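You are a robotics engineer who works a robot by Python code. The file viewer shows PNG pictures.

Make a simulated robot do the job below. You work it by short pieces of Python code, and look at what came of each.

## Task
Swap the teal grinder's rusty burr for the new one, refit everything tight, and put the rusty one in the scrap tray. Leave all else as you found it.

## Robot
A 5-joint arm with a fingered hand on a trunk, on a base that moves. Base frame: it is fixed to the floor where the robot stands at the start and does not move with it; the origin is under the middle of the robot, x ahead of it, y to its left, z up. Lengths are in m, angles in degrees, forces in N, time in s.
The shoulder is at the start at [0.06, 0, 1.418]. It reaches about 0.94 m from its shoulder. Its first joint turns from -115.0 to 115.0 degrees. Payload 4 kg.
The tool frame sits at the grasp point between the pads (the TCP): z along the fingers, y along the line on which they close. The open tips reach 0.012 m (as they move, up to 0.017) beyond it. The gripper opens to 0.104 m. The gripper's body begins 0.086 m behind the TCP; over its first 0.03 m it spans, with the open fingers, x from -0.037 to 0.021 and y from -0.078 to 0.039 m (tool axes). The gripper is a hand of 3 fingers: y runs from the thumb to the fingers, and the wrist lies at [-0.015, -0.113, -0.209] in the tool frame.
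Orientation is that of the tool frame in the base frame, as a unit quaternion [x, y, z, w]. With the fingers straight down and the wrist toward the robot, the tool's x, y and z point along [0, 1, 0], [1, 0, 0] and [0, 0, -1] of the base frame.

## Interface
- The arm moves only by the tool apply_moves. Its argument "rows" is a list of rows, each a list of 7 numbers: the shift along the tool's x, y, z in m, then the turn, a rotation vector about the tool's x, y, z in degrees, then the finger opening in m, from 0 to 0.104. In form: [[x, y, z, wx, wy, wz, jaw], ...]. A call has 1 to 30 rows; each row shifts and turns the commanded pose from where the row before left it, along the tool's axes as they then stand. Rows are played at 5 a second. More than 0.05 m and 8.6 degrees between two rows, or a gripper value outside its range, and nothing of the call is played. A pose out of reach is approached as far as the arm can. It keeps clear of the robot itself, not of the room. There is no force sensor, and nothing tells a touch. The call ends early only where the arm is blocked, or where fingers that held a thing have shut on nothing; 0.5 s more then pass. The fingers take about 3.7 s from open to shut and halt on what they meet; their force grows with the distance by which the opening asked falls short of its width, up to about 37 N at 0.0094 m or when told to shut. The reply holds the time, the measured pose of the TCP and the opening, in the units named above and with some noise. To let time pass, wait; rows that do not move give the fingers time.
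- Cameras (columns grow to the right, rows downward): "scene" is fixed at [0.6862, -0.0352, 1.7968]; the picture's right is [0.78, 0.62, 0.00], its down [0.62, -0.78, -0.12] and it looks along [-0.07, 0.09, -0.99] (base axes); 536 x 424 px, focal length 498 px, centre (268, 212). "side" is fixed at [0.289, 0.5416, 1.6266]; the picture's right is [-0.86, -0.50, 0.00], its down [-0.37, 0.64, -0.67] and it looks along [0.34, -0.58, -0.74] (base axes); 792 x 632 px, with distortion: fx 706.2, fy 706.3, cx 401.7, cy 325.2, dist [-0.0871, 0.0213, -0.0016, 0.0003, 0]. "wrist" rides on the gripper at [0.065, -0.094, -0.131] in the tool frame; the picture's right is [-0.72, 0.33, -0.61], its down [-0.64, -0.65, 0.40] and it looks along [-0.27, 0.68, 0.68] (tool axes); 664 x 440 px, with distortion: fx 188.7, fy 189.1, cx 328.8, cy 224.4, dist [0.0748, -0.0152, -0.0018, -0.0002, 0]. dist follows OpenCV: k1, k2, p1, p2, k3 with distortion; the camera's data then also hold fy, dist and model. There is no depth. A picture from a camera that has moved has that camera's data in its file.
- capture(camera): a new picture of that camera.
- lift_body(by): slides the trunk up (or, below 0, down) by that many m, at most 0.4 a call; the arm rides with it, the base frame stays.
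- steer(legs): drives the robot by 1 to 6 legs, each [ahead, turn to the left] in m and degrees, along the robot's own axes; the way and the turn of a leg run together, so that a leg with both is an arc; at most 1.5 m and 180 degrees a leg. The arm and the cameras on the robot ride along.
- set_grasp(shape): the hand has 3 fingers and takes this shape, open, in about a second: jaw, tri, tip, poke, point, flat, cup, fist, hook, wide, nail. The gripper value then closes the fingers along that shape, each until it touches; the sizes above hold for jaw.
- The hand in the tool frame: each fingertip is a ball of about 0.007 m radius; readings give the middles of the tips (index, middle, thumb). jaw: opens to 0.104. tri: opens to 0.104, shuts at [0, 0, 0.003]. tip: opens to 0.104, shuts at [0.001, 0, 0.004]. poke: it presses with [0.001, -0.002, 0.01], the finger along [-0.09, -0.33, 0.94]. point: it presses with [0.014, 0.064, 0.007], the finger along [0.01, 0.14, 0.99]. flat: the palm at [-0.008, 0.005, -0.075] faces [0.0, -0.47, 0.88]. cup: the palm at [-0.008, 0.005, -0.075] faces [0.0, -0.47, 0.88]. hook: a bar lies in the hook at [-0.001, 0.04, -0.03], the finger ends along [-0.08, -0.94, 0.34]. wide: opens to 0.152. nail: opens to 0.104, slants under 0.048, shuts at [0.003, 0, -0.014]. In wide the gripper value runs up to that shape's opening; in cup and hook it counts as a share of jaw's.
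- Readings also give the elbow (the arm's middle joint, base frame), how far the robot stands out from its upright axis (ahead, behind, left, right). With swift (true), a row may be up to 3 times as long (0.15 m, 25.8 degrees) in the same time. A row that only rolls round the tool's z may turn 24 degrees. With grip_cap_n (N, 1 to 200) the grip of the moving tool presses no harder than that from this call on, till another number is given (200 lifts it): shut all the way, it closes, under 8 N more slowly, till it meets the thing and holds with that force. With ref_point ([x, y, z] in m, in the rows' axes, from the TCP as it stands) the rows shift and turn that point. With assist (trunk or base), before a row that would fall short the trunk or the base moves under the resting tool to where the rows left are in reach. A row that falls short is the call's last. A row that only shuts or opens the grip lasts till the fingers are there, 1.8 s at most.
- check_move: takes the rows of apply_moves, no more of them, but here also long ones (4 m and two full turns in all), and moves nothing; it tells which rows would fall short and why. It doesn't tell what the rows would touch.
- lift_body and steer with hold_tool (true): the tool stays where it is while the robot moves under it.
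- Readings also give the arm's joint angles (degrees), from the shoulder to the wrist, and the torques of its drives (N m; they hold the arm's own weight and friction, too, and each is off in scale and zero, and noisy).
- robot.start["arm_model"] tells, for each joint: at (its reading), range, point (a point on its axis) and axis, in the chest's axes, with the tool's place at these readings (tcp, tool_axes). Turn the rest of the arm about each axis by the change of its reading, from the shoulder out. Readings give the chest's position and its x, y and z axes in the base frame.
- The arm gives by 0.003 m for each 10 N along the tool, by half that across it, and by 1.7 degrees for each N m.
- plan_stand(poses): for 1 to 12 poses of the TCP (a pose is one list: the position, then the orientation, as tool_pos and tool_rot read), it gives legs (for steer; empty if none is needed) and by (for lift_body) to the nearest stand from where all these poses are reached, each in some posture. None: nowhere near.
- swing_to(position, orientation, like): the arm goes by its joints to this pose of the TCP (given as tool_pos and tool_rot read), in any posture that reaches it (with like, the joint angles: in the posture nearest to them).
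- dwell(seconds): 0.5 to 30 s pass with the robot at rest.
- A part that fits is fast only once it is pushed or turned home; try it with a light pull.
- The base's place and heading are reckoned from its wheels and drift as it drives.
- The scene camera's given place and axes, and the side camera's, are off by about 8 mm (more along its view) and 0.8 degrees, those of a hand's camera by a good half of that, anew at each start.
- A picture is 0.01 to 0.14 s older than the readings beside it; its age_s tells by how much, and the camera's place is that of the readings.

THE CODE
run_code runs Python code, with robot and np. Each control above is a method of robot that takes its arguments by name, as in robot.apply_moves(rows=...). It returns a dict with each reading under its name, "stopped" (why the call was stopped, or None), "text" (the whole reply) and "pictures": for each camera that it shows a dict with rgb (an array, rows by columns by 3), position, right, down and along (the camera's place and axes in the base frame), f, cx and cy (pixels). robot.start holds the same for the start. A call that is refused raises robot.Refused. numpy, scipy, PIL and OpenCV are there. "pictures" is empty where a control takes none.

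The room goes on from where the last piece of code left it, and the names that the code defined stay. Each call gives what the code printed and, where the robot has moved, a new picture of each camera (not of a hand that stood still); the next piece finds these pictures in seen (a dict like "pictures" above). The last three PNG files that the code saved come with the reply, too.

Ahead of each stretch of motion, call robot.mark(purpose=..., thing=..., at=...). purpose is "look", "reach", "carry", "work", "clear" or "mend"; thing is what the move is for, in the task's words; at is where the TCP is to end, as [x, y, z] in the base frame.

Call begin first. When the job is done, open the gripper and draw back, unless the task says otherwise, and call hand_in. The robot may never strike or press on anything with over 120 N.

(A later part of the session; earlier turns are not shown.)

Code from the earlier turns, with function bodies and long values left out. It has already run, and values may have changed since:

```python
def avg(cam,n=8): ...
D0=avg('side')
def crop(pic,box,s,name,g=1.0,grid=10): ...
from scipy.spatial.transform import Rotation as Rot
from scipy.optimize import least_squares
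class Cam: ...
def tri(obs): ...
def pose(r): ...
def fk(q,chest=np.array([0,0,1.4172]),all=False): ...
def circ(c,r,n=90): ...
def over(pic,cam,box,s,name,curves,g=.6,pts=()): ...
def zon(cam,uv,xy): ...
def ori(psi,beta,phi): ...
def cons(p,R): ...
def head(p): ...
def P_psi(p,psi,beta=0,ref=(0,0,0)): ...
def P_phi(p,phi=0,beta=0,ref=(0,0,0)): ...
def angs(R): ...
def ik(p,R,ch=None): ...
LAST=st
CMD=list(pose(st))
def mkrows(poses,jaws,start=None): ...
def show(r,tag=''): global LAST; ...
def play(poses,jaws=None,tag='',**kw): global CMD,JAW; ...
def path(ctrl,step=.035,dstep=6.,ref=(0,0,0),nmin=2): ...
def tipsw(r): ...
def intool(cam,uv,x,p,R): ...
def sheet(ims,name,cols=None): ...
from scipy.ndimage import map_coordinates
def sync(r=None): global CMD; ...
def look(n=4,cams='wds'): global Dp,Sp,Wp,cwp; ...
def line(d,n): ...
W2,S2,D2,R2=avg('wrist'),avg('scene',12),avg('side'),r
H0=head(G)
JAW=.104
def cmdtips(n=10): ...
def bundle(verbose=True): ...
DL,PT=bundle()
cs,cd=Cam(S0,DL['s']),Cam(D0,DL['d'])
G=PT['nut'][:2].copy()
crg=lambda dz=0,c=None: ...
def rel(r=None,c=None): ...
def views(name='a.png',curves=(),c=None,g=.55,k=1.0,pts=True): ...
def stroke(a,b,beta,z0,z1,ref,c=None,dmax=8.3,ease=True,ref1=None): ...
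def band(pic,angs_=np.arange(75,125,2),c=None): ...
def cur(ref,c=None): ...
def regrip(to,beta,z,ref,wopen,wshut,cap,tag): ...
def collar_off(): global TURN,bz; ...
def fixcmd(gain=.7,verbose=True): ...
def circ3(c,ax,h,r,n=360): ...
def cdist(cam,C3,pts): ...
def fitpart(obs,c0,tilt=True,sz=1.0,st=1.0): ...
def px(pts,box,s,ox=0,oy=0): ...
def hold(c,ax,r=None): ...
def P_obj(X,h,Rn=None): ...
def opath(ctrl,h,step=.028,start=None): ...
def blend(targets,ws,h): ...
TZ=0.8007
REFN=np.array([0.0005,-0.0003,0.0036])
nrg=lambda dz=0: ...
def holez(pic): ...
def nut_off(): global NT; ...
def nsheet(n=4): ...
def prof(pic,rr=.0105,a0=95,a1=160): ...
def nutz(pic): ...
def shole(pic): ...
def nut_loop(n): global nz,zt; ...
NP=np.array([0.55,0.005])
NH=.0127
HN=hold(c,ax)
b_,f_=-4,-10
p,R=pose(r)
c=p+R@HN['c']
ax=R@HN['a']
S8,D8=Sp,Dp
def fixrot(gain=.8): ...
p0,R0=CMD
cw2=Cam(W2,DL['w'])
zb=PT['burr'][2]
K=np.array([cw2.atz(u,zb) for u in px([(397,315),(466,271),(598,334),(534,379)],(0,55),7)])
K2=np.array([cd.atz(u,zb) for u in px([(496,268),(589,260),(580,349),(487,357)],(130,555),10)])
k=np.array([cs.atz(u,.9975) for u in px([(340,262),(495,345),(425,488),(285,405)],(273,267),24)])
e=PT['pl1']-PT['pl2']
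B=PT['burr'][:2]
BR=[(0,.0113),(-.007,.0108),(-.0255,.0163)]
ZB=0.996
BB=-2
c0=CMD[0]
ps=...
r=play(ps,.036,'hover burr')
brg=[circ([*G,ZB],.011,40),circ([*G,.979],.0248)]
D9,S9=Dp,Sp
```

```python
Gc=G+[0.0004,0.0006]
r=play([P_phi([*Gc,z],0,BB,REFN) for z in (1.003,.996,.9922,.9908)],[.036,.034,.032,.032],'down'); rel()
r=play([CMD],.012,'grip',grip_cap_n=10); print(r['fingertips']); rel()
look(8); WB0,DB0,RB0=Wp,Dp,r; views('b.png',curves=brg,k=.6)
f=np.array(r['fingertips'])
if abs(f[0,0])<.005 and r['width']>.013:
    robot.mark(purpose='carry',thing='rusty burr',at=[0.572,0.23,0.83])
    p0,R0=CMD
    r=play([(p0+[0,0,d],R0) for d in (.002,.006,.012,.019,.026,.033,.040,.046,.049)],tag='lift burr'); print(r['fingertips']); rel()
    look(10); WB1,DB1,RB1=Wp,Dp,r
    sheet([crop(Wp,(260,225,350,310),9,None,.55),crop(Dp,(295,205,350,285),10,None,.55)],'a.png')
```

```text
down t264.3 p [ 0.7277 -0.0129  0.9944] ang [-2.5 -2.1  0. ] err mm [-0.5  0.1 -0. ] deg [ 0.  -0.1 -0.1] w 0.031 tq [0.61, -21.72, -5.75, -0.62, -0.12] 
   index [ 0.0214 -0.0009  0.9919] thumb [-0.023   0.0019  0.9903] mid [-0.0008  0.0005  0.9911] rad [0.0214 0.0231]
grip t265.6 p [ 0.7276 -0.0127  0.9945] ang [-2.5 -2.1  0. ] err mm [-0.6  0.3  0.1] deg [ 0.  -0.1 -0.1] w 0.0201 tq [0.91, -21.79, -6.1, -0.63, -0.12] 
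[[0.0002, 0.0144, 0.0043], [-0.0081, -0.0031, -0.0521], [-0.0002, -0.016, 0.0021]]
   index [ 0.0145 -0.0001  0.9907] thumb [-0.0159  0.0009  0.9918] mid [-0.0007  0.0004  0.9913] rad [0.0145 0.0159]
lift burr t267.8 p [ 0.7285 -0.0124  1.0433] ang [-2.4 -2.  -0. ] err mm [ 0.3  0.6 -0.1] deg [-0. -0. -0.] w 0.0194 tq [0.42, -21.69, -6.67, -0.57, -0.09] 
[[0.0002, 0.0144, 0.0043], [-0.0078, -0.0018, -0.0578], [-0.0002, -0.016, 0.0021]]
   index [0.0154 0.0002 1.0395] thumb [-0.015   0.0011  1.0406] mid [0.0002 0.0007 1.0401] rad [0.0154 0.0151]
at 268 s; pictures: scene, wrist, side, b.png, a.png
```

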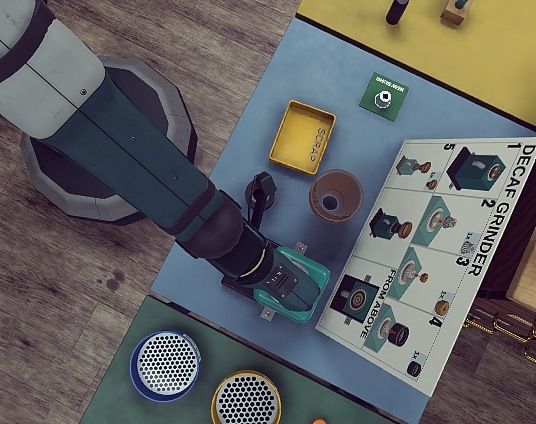

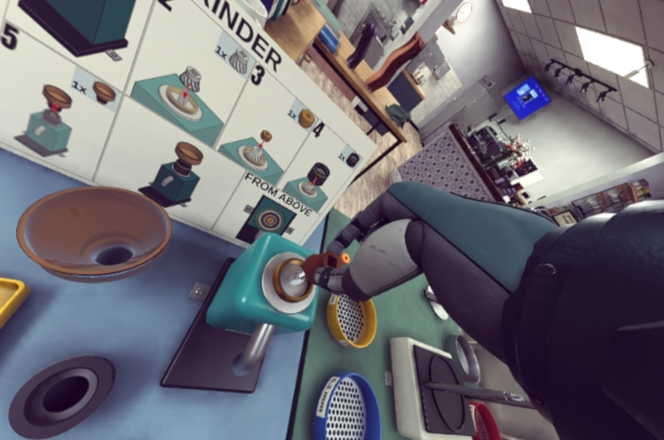

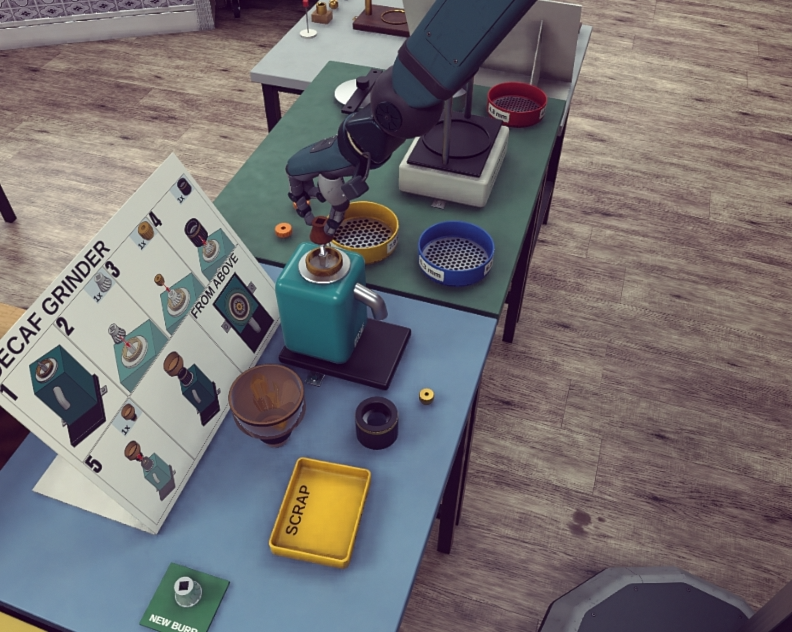

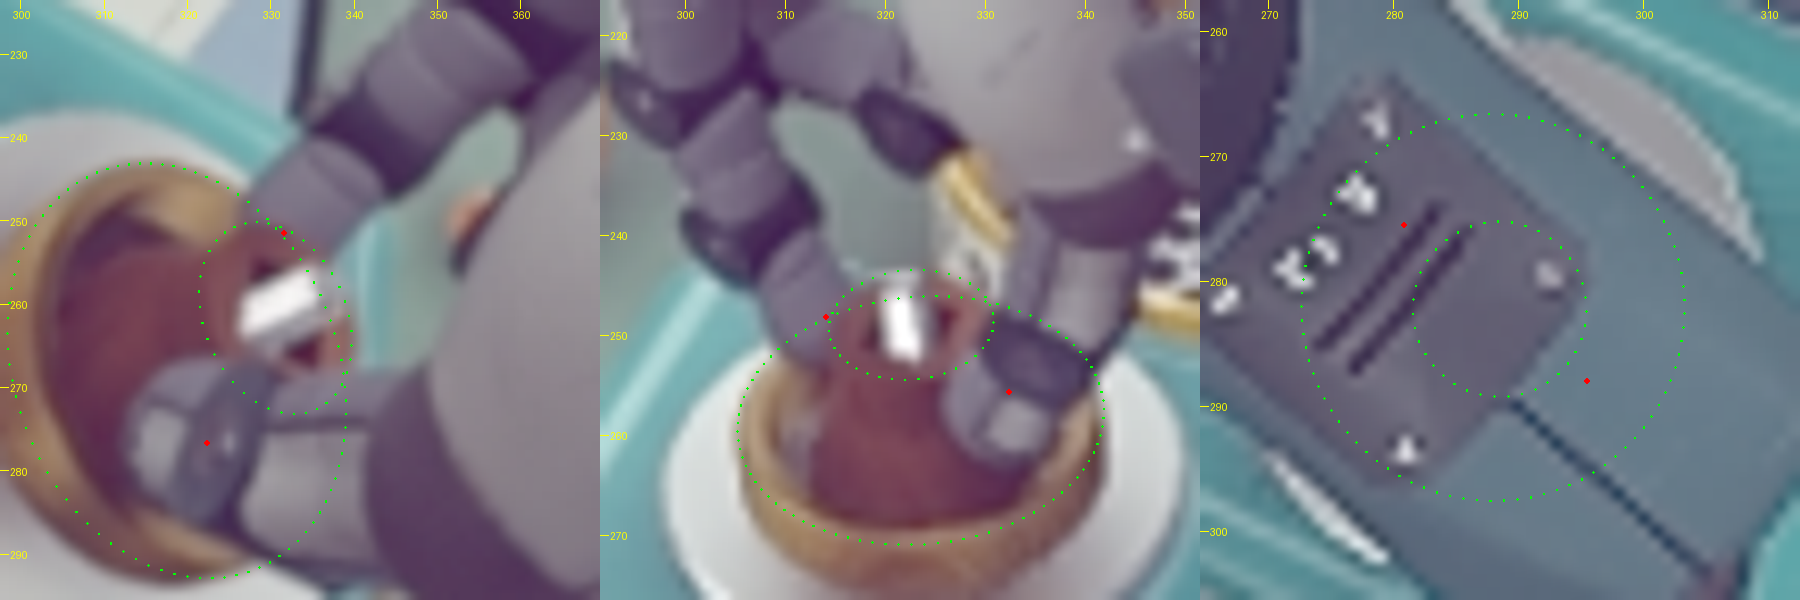

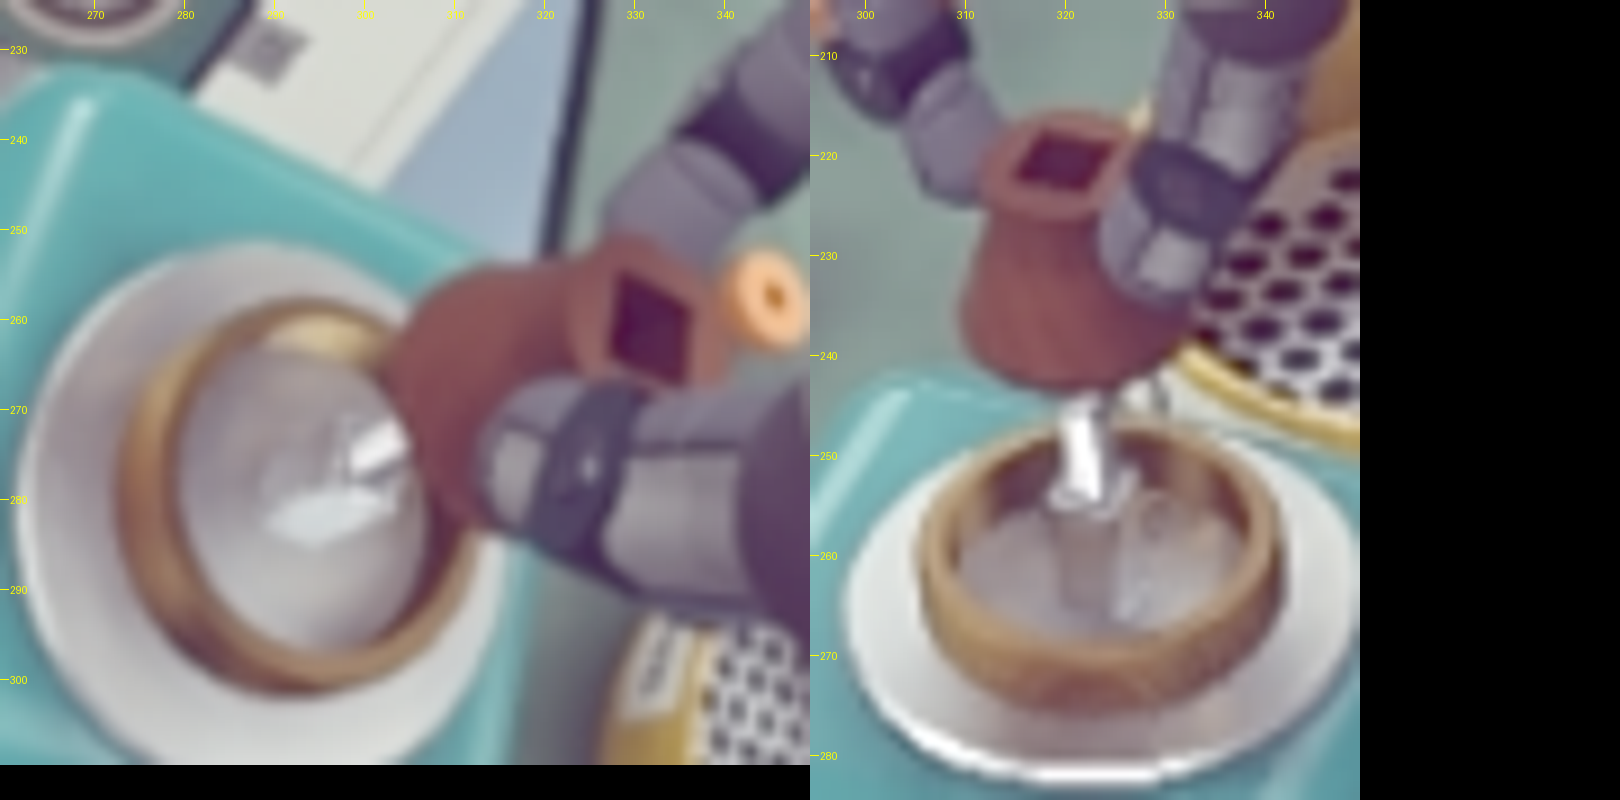

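```python
TP=np.array([0.571,0.231])
ps=path([[0.68,0.06,1.055,BB,0],[TP[0]+.008,TP[1]-.012,1.02,BB,0],[*TP,0.932,BB,0]],step=.032,ref=REFN)
print(robot.check_move(rows=mkrows(ps,JAW))['text'])
r=play(ps,tag='carry burr')
def trunk(by):
    r=robot.lift_body(by=by); CMD[0]=CMD[0]+[0,0,by]; show(r,'trunk'); return r
if not r['stopped']:
    r=trunk(-0.10); print(r['chest position'],r['fingertips']); fixrot(); fixcmd(1.0)
look(12); S10,D10=Sp,Dp
t=tipsw(r)[[0,2]].mean(0); print(t)
views(c=t,k=.8,curves=[circ([*t[:2],.805],.016,40)])
sheet([crop(S10,(273,267,303,297),24,None,.9,5),crop(D10,(305,236,341,272),20,None,.9,5)],'b.png')
```

```text
every row is in reach
fingertips at the last pose, as now bent (base frame): [[0.585, 0.236, 0.932], [0.57, 0.221, 0.993], [0.556, 0.224, 0.933]]
carry burr t270.8 p [0.5729 0.2301 0.9337] ang [22.6 -2.  -0.2] err mm [ 1.5 -0.5 -1.9] deg [-0.1 -0.1 -0.1] w 0.0195 tq [0.77, -20.23, -3.82, -0.73, -0.08] 
trunk t272.7 p [0.5714 0.2289 0.834 ] ang [22.6 -2.  -0.2] err mm [ 0.  -1.7 -1.6] deg [-0.1 -0.1 -0.1] w 0.0195 tq [0.21, -19.57, -4.24, -0.6, -0.05] 
[-0.0004, -0.0, 1.3189] [[0.0002, 0.0156, 0.0035], [-0.0078, -0.0018, -0.0578], [-0.0002, -0.016, 0.0021]]
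   cmd drift mm [ 0.7 -0.8 -1.6]
[0.5713 0.2289 0.8312]
at 273 s; pictures: scene, wrist, side, a.png, b.png
```

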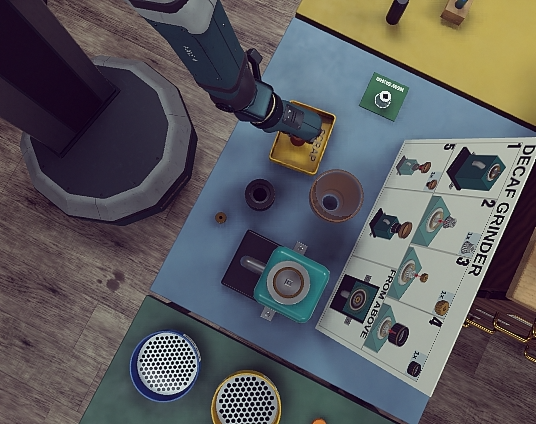

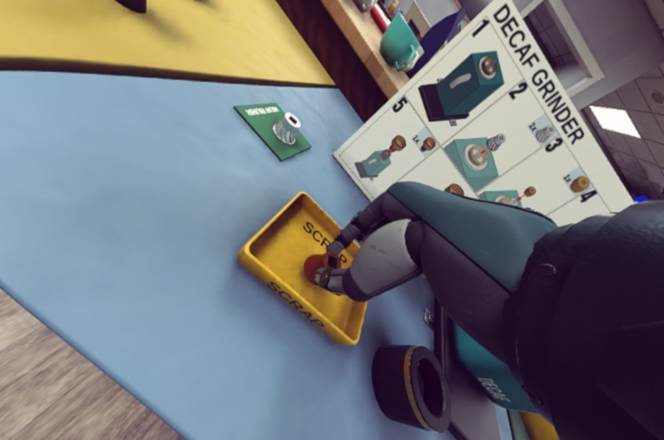

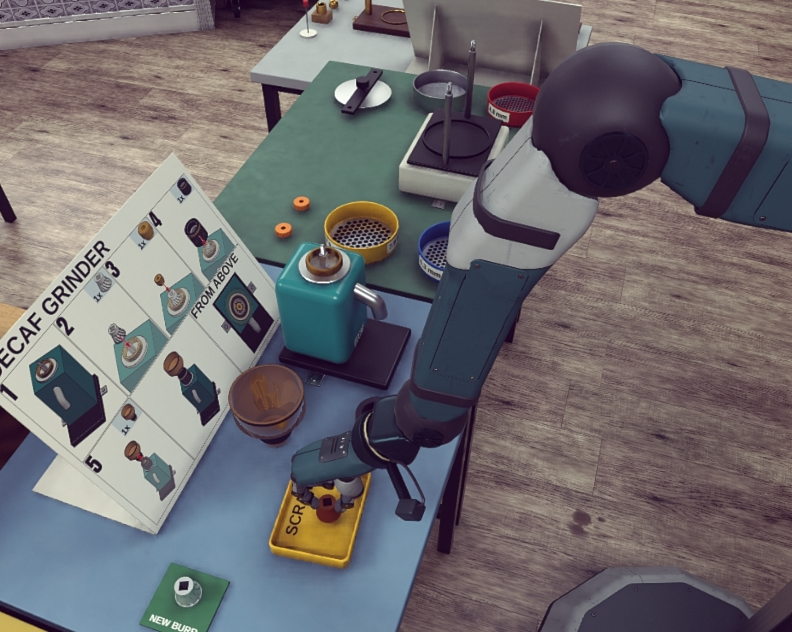

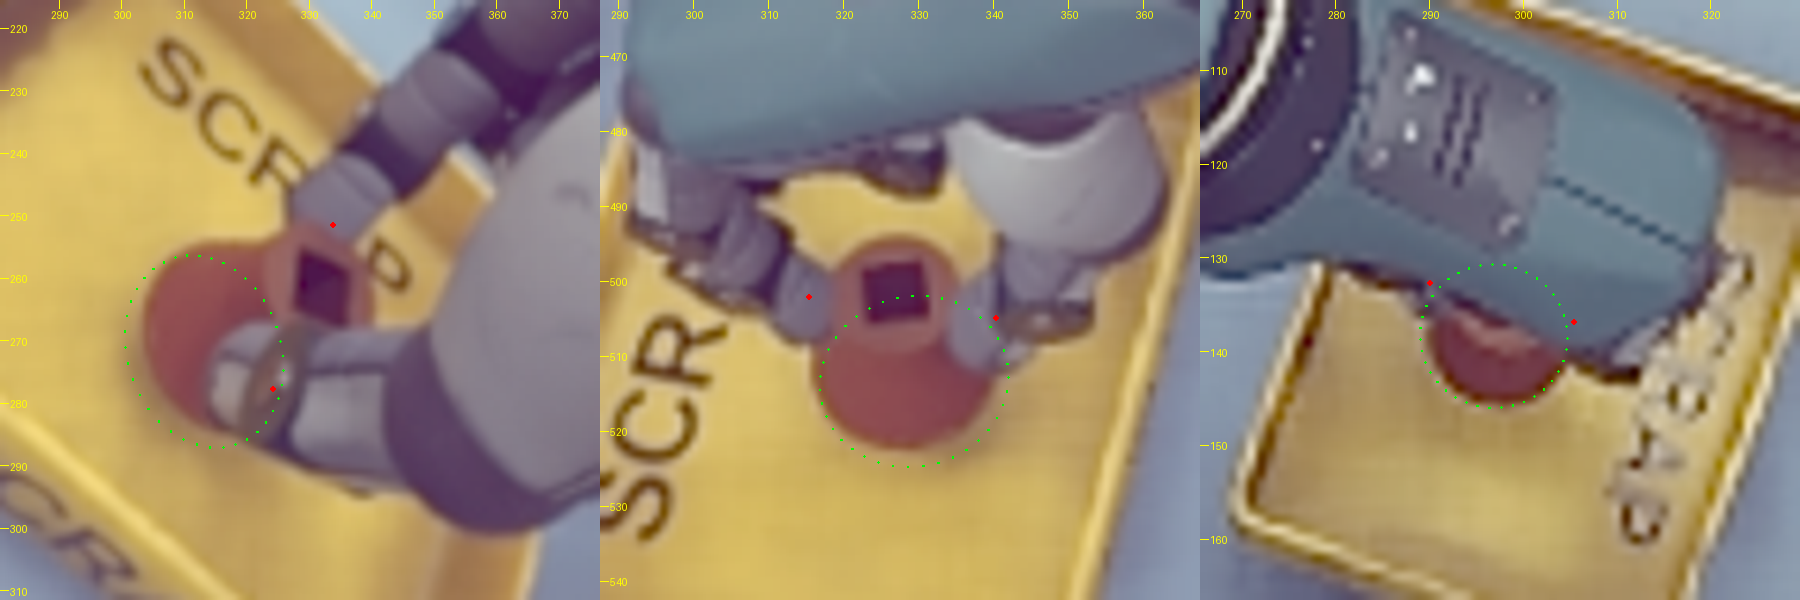

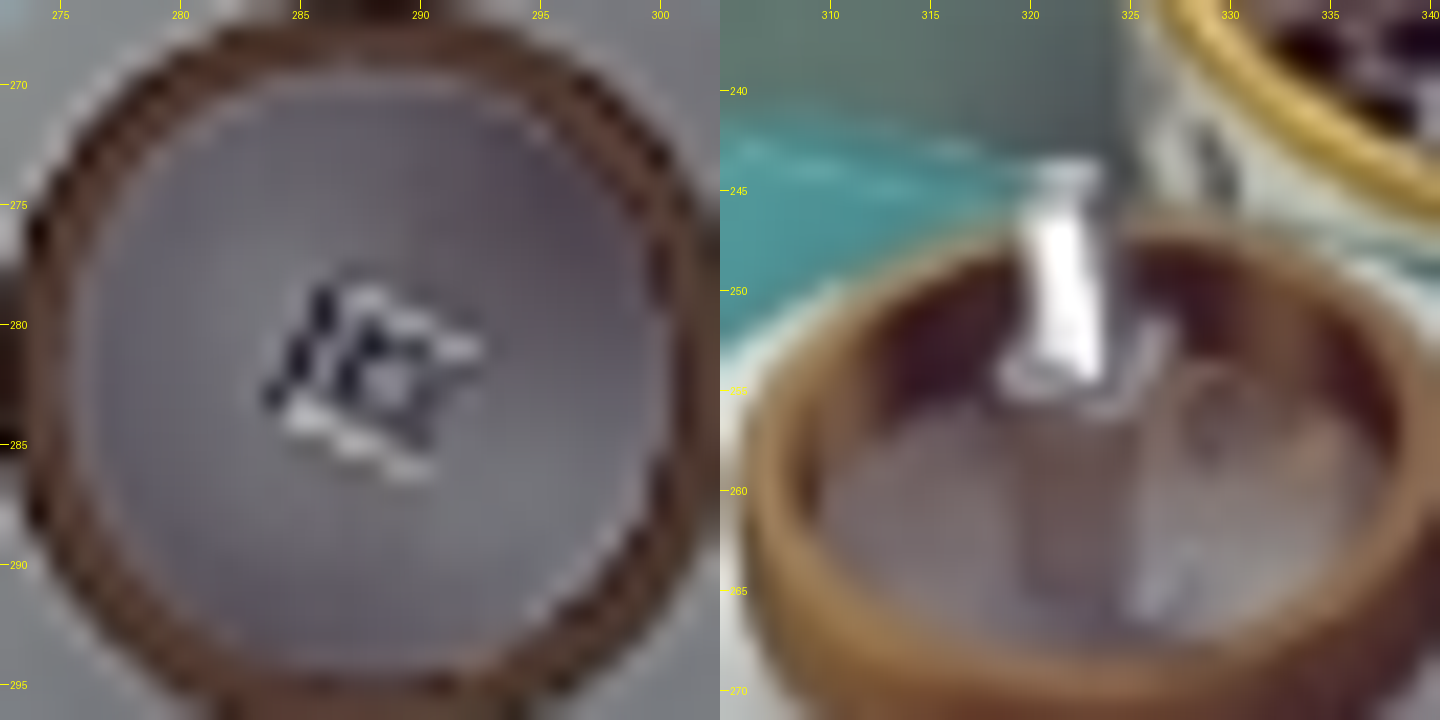

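```python
p0,R0=CMD
r=play([(p0-[0,0,d],R0) for d in (.003,.0045,.0052)],tag='set burr')
robot.mark(purpose='clear',thing='rusty burr',at=[*map(float,TP),0.87])
r=play([CMD],.036,'open')
ZNB=0.8292; PSB=20.0
phb=angs(P_psi([*B,.83],PSB,BB,REFN)[1])[2]; print(phb)
robot.mark(purpose='reach',thing='new burr',at=[*map(float,B),0.828])
ps=path([[*TP,0.885,BB,0],[B[0]-.003,B[1]-.006,0.885,BB,phb],[*B,0.841,BB,phb]],step=.033,ref=REFN)
print(robot.check_move(rows=mkrows(ps,JAW))['text'],[np.round(q[0],3) for q in ps[:3]])
r=play(ps,.036,'hover new burr'); print(r['fingertips']); rel(c=B); fixrot(); fixcmd()
look(10)
views(c=[*B,.83],k=.6,curves=[circ([*B,ZNB],.0113,40)],g=.9)
crop(Wp,(295,240,345,290),18,'b.png',.9,5)
```

```text
set burr t273.6 p [0.5722 0.2296 0.8293] ang [22.6 -2.  -0.2] err mm [ 0.2 -0.2  0.5] deg [-0. -0. -0.] w 0.0187 tq [0.38, -19.52, -4.31, -0.57, -0.09] 
open t274.9 p [0.5723 0.2297 0.8292] ang [22.6 -2.  -0.2] err mm [ 0.3 -0.1  0.4] deg [-0. -0. -0.] w 0.0374 tq [0.56, -19.48, -3.85, -0.56, -0.11] 
9.577606103388408
every row is in reach
fingertips at the last pose, as now bent (base frame): [[0.682, 0.411, 0.841], [0.659, 0.384, 0.89], [0.634, 0.393, 0.841]] [array([0.572, 0.231, 0.841]), array([0.577, 0.24 , 0.863]), array([0.588, 0.263, 0.88 ])]
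hover new burr t277.3 p [0.659  0.4025 0.8458] ang [20.2 -1.8  9.5] err mm [0.3 1.4 1.3] deg [-0.2  0.2  0.2] w 0.0375 tq [0.78, -22.92, -6.65, -0.65, -0.13] 
[[-0.0004, 0.026, 0.0042], [-0.0087, -0.0044, -0.0482], [-0.0001, -0.0258, 0.0027]]
   index [0.0252 0.0098 0.8424] thumb [-0.0234 -0.0081  0.8423] mid [0.0009 0.0008 0.8424] rad [0.0271 0.0248]
   cmd drift mm [-0.4  0.6 -0.2]
at 277 s; pictures: scene, wrist, side, a.png, b.png
```

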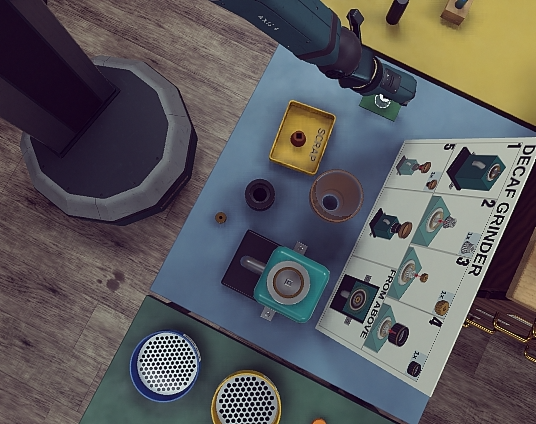

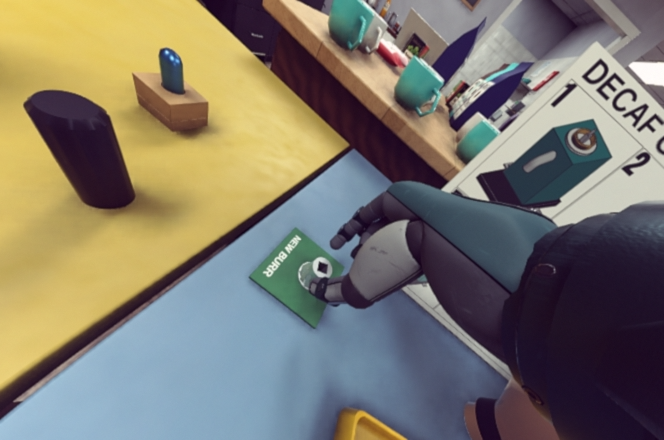

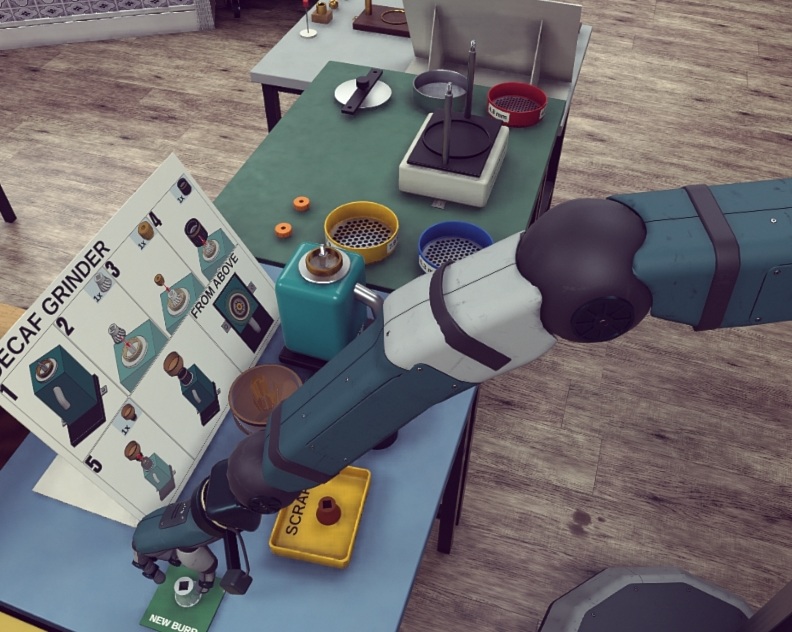

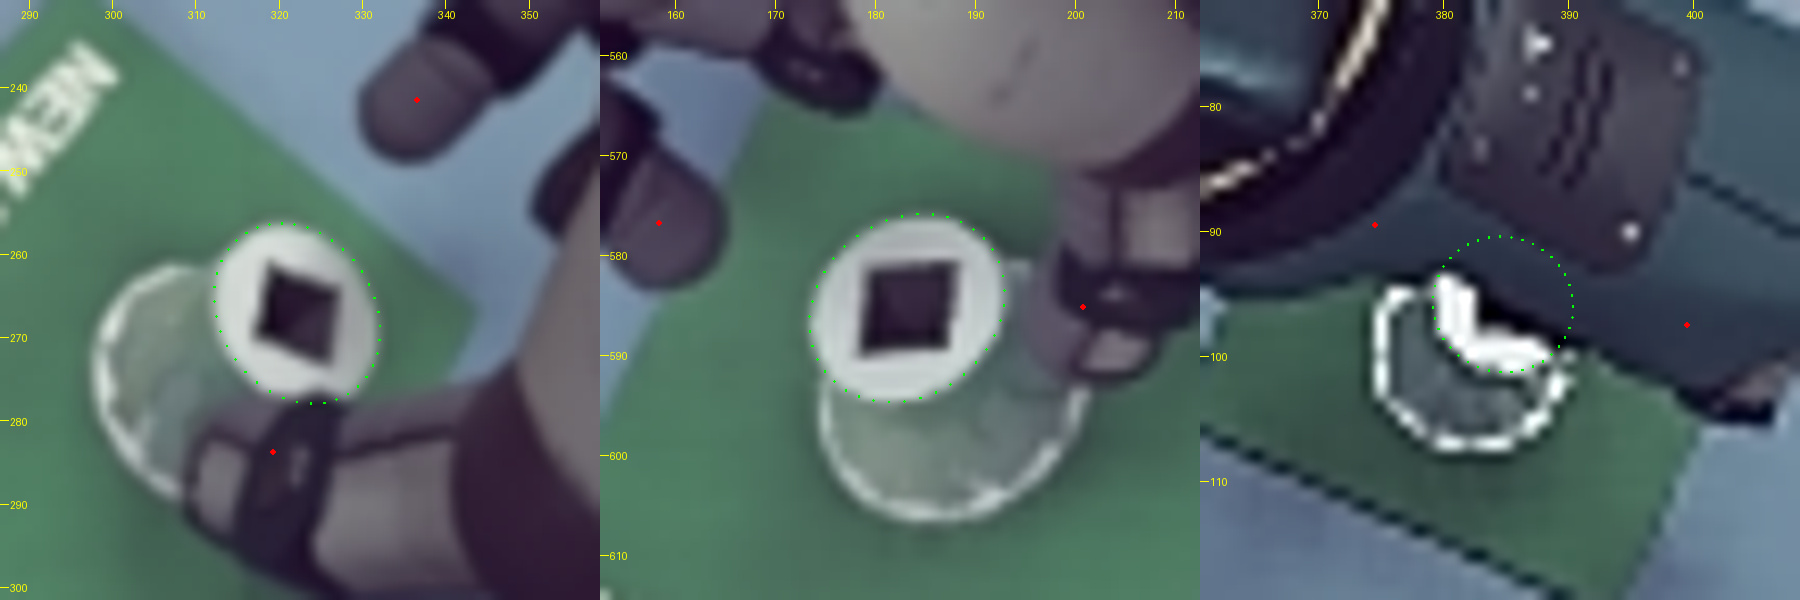

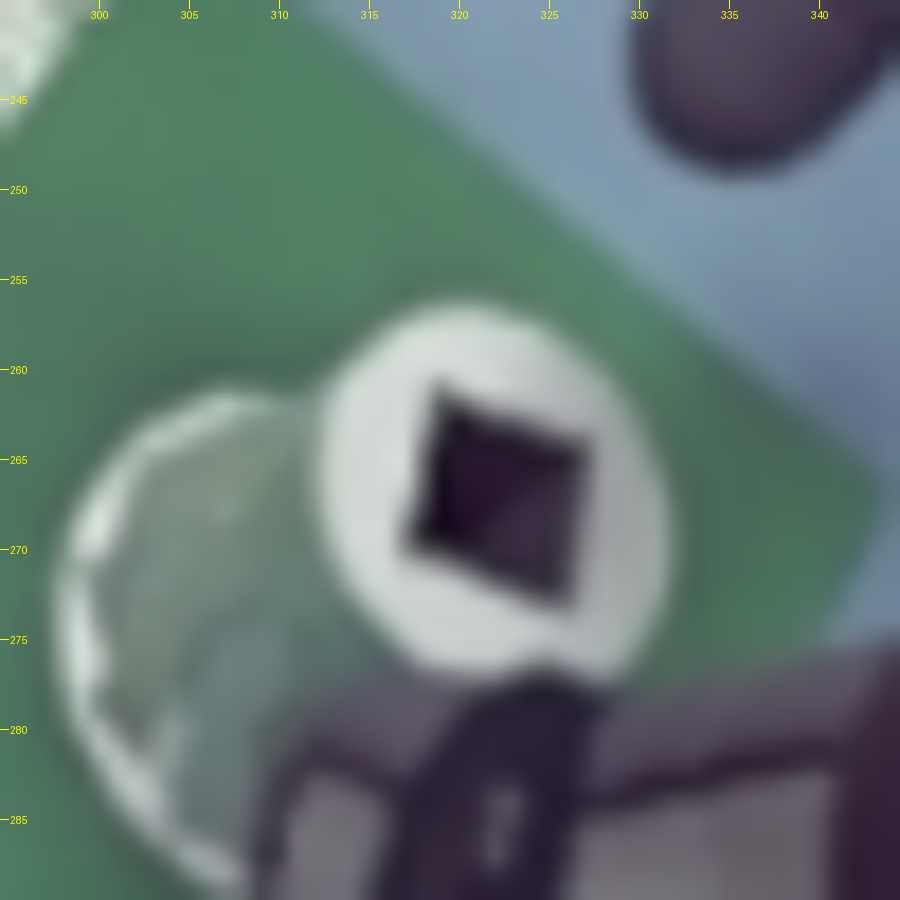

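```python
def sqyaw(cam,pts,z):
    k=np.array([cam.atz(u,z) for u in pts]); e=np.roll(k,-1,0)-k; a=np.arctan2(e[:,1],e[:,0])
    return k.mean(0),np.round(np.linalg.norm(e,axis=1).mean(),4),np.round(np.degrees(np.angle(np.exp(4j*a).sum()))/4,1)
o=sqyaw(cwp,px([(434,380),(594,438),(574,618),(403,550)],(295,240),18),ZNB); print(o)
print('rusty held',sqyaw(Cam(WB1,DL['w']),px([(620,268),(692,308),(686,390),(610,345)],(260,225),9),1.045),sqyaw(cd,px([(1040,128),(1113,143),(1087,193),(1012,176)],(295,205),10,810),1.045))
PSB=(o[2]+34.7)/2-14.5
zg=ZNB-.0052
r=play([P_psi([*B,z],PSB,BB,REFN) for z in (.835,.829,.8255,zg)],[.036,.034,.032,.032],'down'); rel(c=B)
r=play([CMD],.012,'grip',grip_cap_n=10); print(r['fingertips']); rel(c=B)
f=np.array(r['fingertips'])
if abs(f[0,0])<.005 and r['width']>.013:
    robot.mark(purpose='work',thing='new burr',at=[*map(float,B),0.827])
    ph0=angs(CMD[1])[2]
    r=play([P_phi([*B,zg-.0008],ph0*w,BB,REFN) for w in (.85,.55,.22,0)],tag='twist'); print(r['fingertips']); rel(c=B)
look(10)
views(c=[*B,.825],k=.6,curves=[circ([*B,ZNB],.0113,40),circ([*B,ZNB-.0235],.016,40)],g=.9)
sheet([crop(Wp,(298,238,348,288),16,None,.9,5),crop(WB1,(298,238,348,288),16,None,.6,5)],'b.png')
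```

```text
(array([0.658 , 0.4019, 0.8292]), np.float64(0.0107), np.float64(34.1))
rusty held (array([ 0.7275, -0.0141,  1.045 ]), np.float64(0.0097), np.float64(11.0)) (array([ 0.7275, -0.013 ,  1.045 ]), np.float64(0.0102), np.float64(13.3))
down t278.5 p [0.6572 0.4003 0.8265] ang [20.  -2.3  9.6] err mm [-1.5 -0.8 -1. ] deg [ 0.  -0.3  0.1] w 0.029 tq [0.51, -22.98, -6.54, -0.68, -0.13] 
   index [0.0206 0.0068 0.8236] thumb [-0.0243 -0.0098  0.8221] mid [-0.0018 -0.0015  0.8229] rad [0.0217 0.0262]
grip t279.8 p [0.6582 0.4016 0.8265] ang [20.  -2.3  9.6] err mm [-0.5  0.5 -1. ] deg [ 0.  -0.3  0.1] w 0.0185 tq [0.45, -22.98, -6.85, -0.65, -0.11] 
[[0.0017, 0.014, 0.0036], [-0.0087, -0.0045, -0.0533], [-0.0002, -0.017, 0.0029]]
   index [0.0125 0.0065 0.8238] thumb [-0.0159 -0.0059  0.8229] mid [-0.0017  0.0003  0.8234] rad [0.0141 0.017 ]
twist t281.0 p [0.6595 0.402  0.8257] ang [32.6 -2.3 -0.1] err mm [ 0.9  0.3 -1.1] deg [ 0.1 -0.3 -0.1] w 0.0185 tq [-0.02, -21.43, -6.13, -0.22, -0.18] 
[[0.0017, 0.014, 0.0036], [-0.0093, -0.0034, -0.0581], [0.0008, -0.0168, 0.003]]
   index [0.0123 0.009  0.8227] thumb [-0.0131 -0.0083  0.822 ] mid [-0.0004  0.0003  0.8223] rad [0.0153 0.0156]
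at 281 s; pictures: scene, wrist, side, a.png, b.png
```

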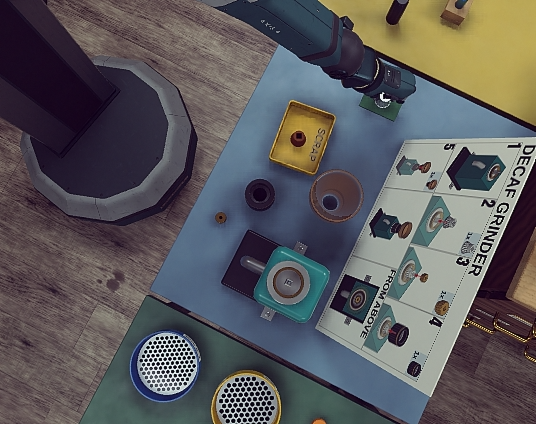

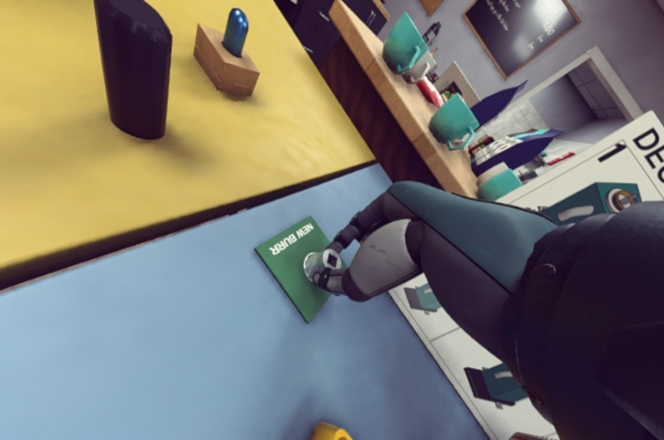

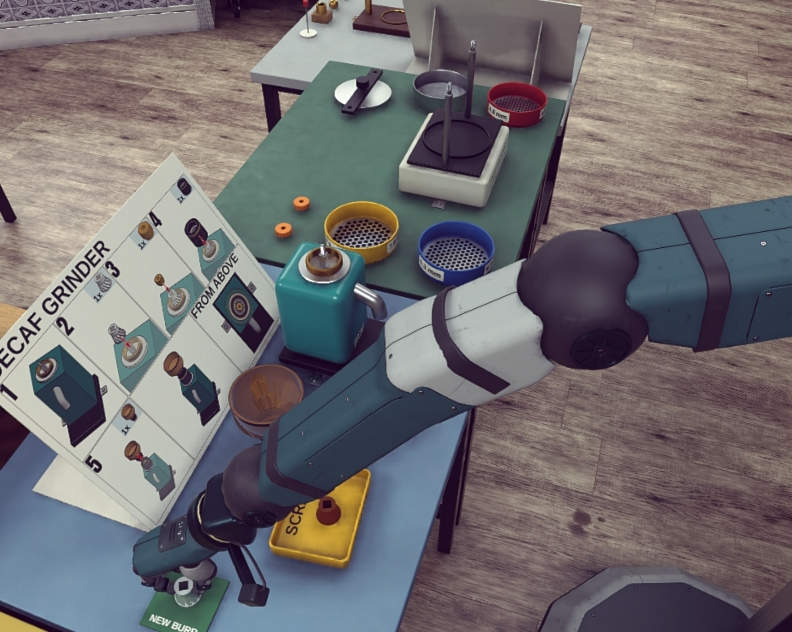

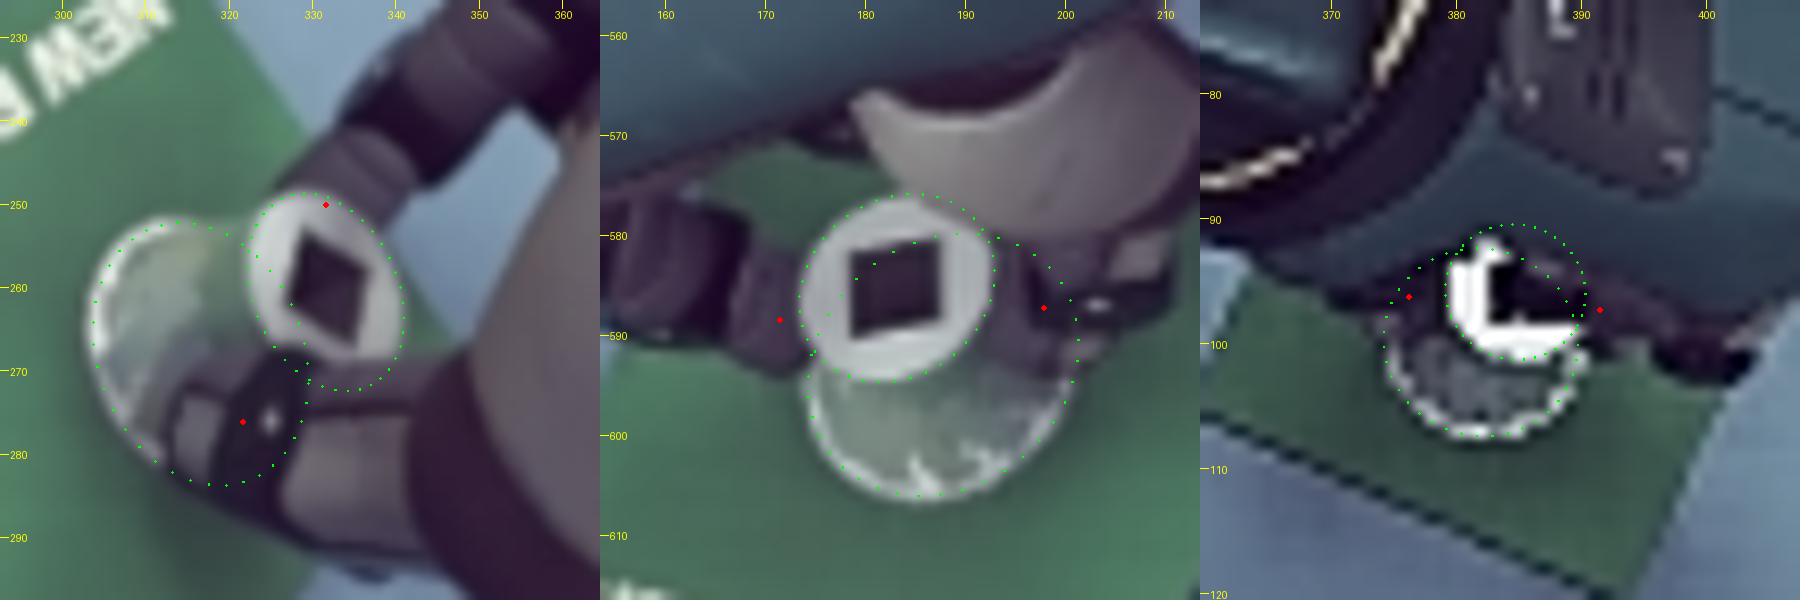

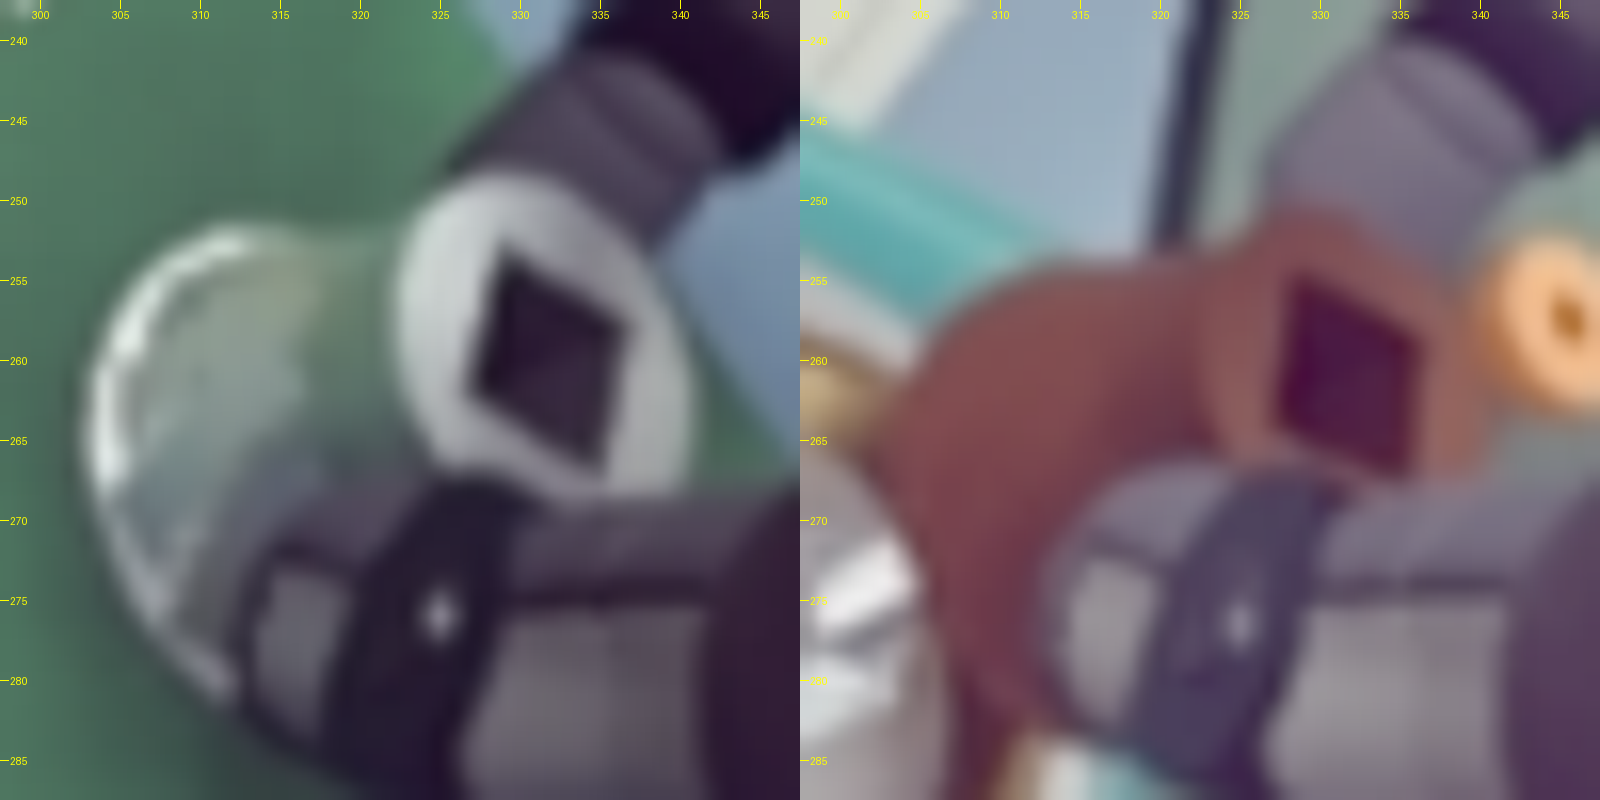

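```python
from scipy.optimize import minimize
def sqfit(pic,cam,c0,yaw0,ax=(0,0,1),half=.0052,mask=None):
    "fit a dark square on the bright top face"
    g=pic['rgb'].astype(float).mean(2); ax=np.array(ax,float); ax/=np.linalg.norm(ax)
    e1=np.cross([0,1,0],ax); e1/=np.linalg.norm(e1); e2=np.cross(ax,e1)
    def edges(x):
        out=[]
        for k in range(4):
            a=np.radians(x[2]+90*k); n=np.cos(a)*e1+np.sin(a)*e2; t=np.cross(ax,n)
            for s_ in np.linspace(-.0034,.0034,9):
                ds=np.linspace(-.0022,.0022,45); P_=np.array(c0)+x[0]*e1+x[1]*e2+t*s_+np.outer(half+ds,n); uv=cam.proj(P_)
                v=map_coordinates(g,[uv[:,1],uv[:,0]],order=3,prefilter=False); d=np.gradient(v); w=np.clip(d-.5*d.max(),0,None)
                if d.max()>0: out.append((k,(P_*w[:,None]).sum(0)/w.sum()))
        return out
    x=np.array([0,0,yaw0,half])
    for it in range(4):
        E=edges(x)
        def res(x):
            return [((P_-c0-x[0]*e1-x[1]*e2)@(np.cos(np.radians(x[2]+90*k))*e1+np.sin(np.radians(x[2]+90*k))*e2)-x[3])*1e3 for k,P_ in E]
        o=least_squares(res,x,x_scale=[1e-3,1e-3,5,1e-3],loss='soft_l1',f_scale=.2); x=o.x
    return np.array(c0)+x[0]*e1+x[1]*e2,round(x[2],1),round(2*x[3],4),round(np.std(o.fun),2)
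c0=np.array([*B,ZNB])
print('before',sqfit(D0,cd,c0,35),sqfit(W2,cw2,c0+[0,.001,0],35))
print('now',sqfit(Dp,cd,c0,42),sqfit(Wp,cwp,c0,42))
c1=np.array([*G,1.045])
print('rusty',sqfit(DB1,cd,c1,12),sqfit(WB1,Cam(WB1,DL['w']),c1-[0,.001,0],12))
```

```text
before (array([0.6581, 0.402 , 0.8292]), np.float64(35.4), np.float64(0.0106), np.float64(0.1)) (array([0.6584, 0.4029, 0.8292]), np.float64(33.6), np.float64(0.0102), np.float64(0.12))
now (array([0.6584, 0.4021, 0.8292]), np.float64(42.1), np.float64(0.0106), np.float64(0.08)) (array([0.6583, 0.4023, 0.8292]), np.float64(41.8), np.float64(0.0104), np.float64(0.07))
rusty (array([ 0.7272, -0.0127,  1.045 ]), np.float64(13.7), np.float64(0.0107), np.float64(0.1)) (array([ 0.7272, -0.0141,  1.045 ]), np.float64(11.9), np.float64(0.0105), np.float64(0.14))
at 281 s; pictures: none, as the robot has not moved
```

```python
r=play([P_phi([*B,zg+dz],ph_,BB,REFN) for ph_,dz in ((-1.6,-.0008),(-3.0,-.0005),(-3.0,.003),(-3.0,.010))],tag='twist'); print(r['fingertips'])
look(8)
p,R=pose(r); c0=np.array([*B,ZNB+p[2]-0.8257]); a=sqfit(Dp,cd,c0,46);b=sqfit(Wp,cwp,c0,46); print(a,b, 'rel to hand',b[1]-angs(R)[0])
sheet([crop(Wp,(298,238,348,288),16,None,.9,5),crop(WB1,(298,238,348,288),16,None,.6,5)],'b.png')
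if abs(b[1]-angs(R)[0]-14.4)<3:
    robot.mark(purpose='carry',thing='new burr',at=[float(G[0]),float(G[1]),0.993])
    r=trunk(0.10); fixrot(); fixcmd(1.0)
    ps=path([[B[0]+.005,B[1]-.03,1.03,BB,-3],[G[0]-.003,G[1]+.025,1.075,BB,-3],[*G,1.036,BB,-3]],step=.034,ref=REFN)
    print(robot.check_move(rows=mkrows(ps,JAW))['text'],[np.round(q[0],3) for q in ps[-6:]])
    r=play(ps,tag='carry new burr'); print(r['fingertips']); rel(); fixrot(); fixcmd()
    look(10)
    sheet([crop(Wp,(260,225,350,310),9,None,.75),crop(Dp,(295,205,350,285),10,None,.75)],'a.png')
```

```text
twist t282.1 p [0.6575 0.4025 0.8366] ang [36.9 -2.1 -3.2] err mm [-1.   0.6 -1. ] deg [-0.1 -0.2  0.2] w 0.0185 tq [0.45, -22.79, -7.49, -0.56, -0.08] 
[[0.0017, 0.014, 0.0036], [-0.0093, -0.0034, -0.0581], [0.0008, -0.0168, 0.003]]
(array([0.6557, 0.4038, 0.8401]), np.float64(48.5), np.float64(0.011), np.float64(0.21)) (array([0.6557, 0.4045, 0.8401]), np.float64(50.5), np.float64(0.0108), np.float64(0.39)) rel to hand 13.571813575587555
trunk t283.9 p [0.6577 0.4031 0.936 ] ang [36.9 -2.2 -3. ] err mm [-0.8  1.2 -1.6] deg [ 0.1 -0.1  0.2] w 0.0185 tq [0.54, -23.54, -6.98, -0.68, -0.14] 
   cmd drift mm [-1.2  0.5 -1. ]
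every row is in reach
fingertips at the last pose, as now bent (base frame): [[0.741, -0.013, 1.035], [0.722, -0.019, 1.097], [0.71, -0.013, 1.035]] [array([0.709, 0.105, 1.064]), array([0.714, 0.072, 1.064]), array([0.72 , 0.038, 1.062]), array([0.724, 0.01 , 1.056]), array([ 0.727, -0.007,  1.047]), array([ 0.728, -0.013,  1.04 ])]
carry new burr t287.5 p [ 0.7263 -0.013   1.0402] ang [ 1.4 -1.9 -2.8] err mm [-1.5  0.4  0.6] deg [ 0.2  0.1 -0.2] w 0.0185 tq [0.64, -21.82, -6.21, -0.76, -0.14] 
[[0.0017, 0.014, 0.0036], [-0.0093, -0.0034, -0.0581], [0.0008, -0.0168, 0.003]]
   index [0.0128 0.0019 1.037 ] thumb [-0.018   0.0003  1.0366] mid [-0.0026  0.0011  1.0368] rad [0.0129 0.018 ]
   cmd drift mm [-0.9 -0.2 -0.8]
at 287 s; pictures: scene, wrist, side, b.png, a.png
```

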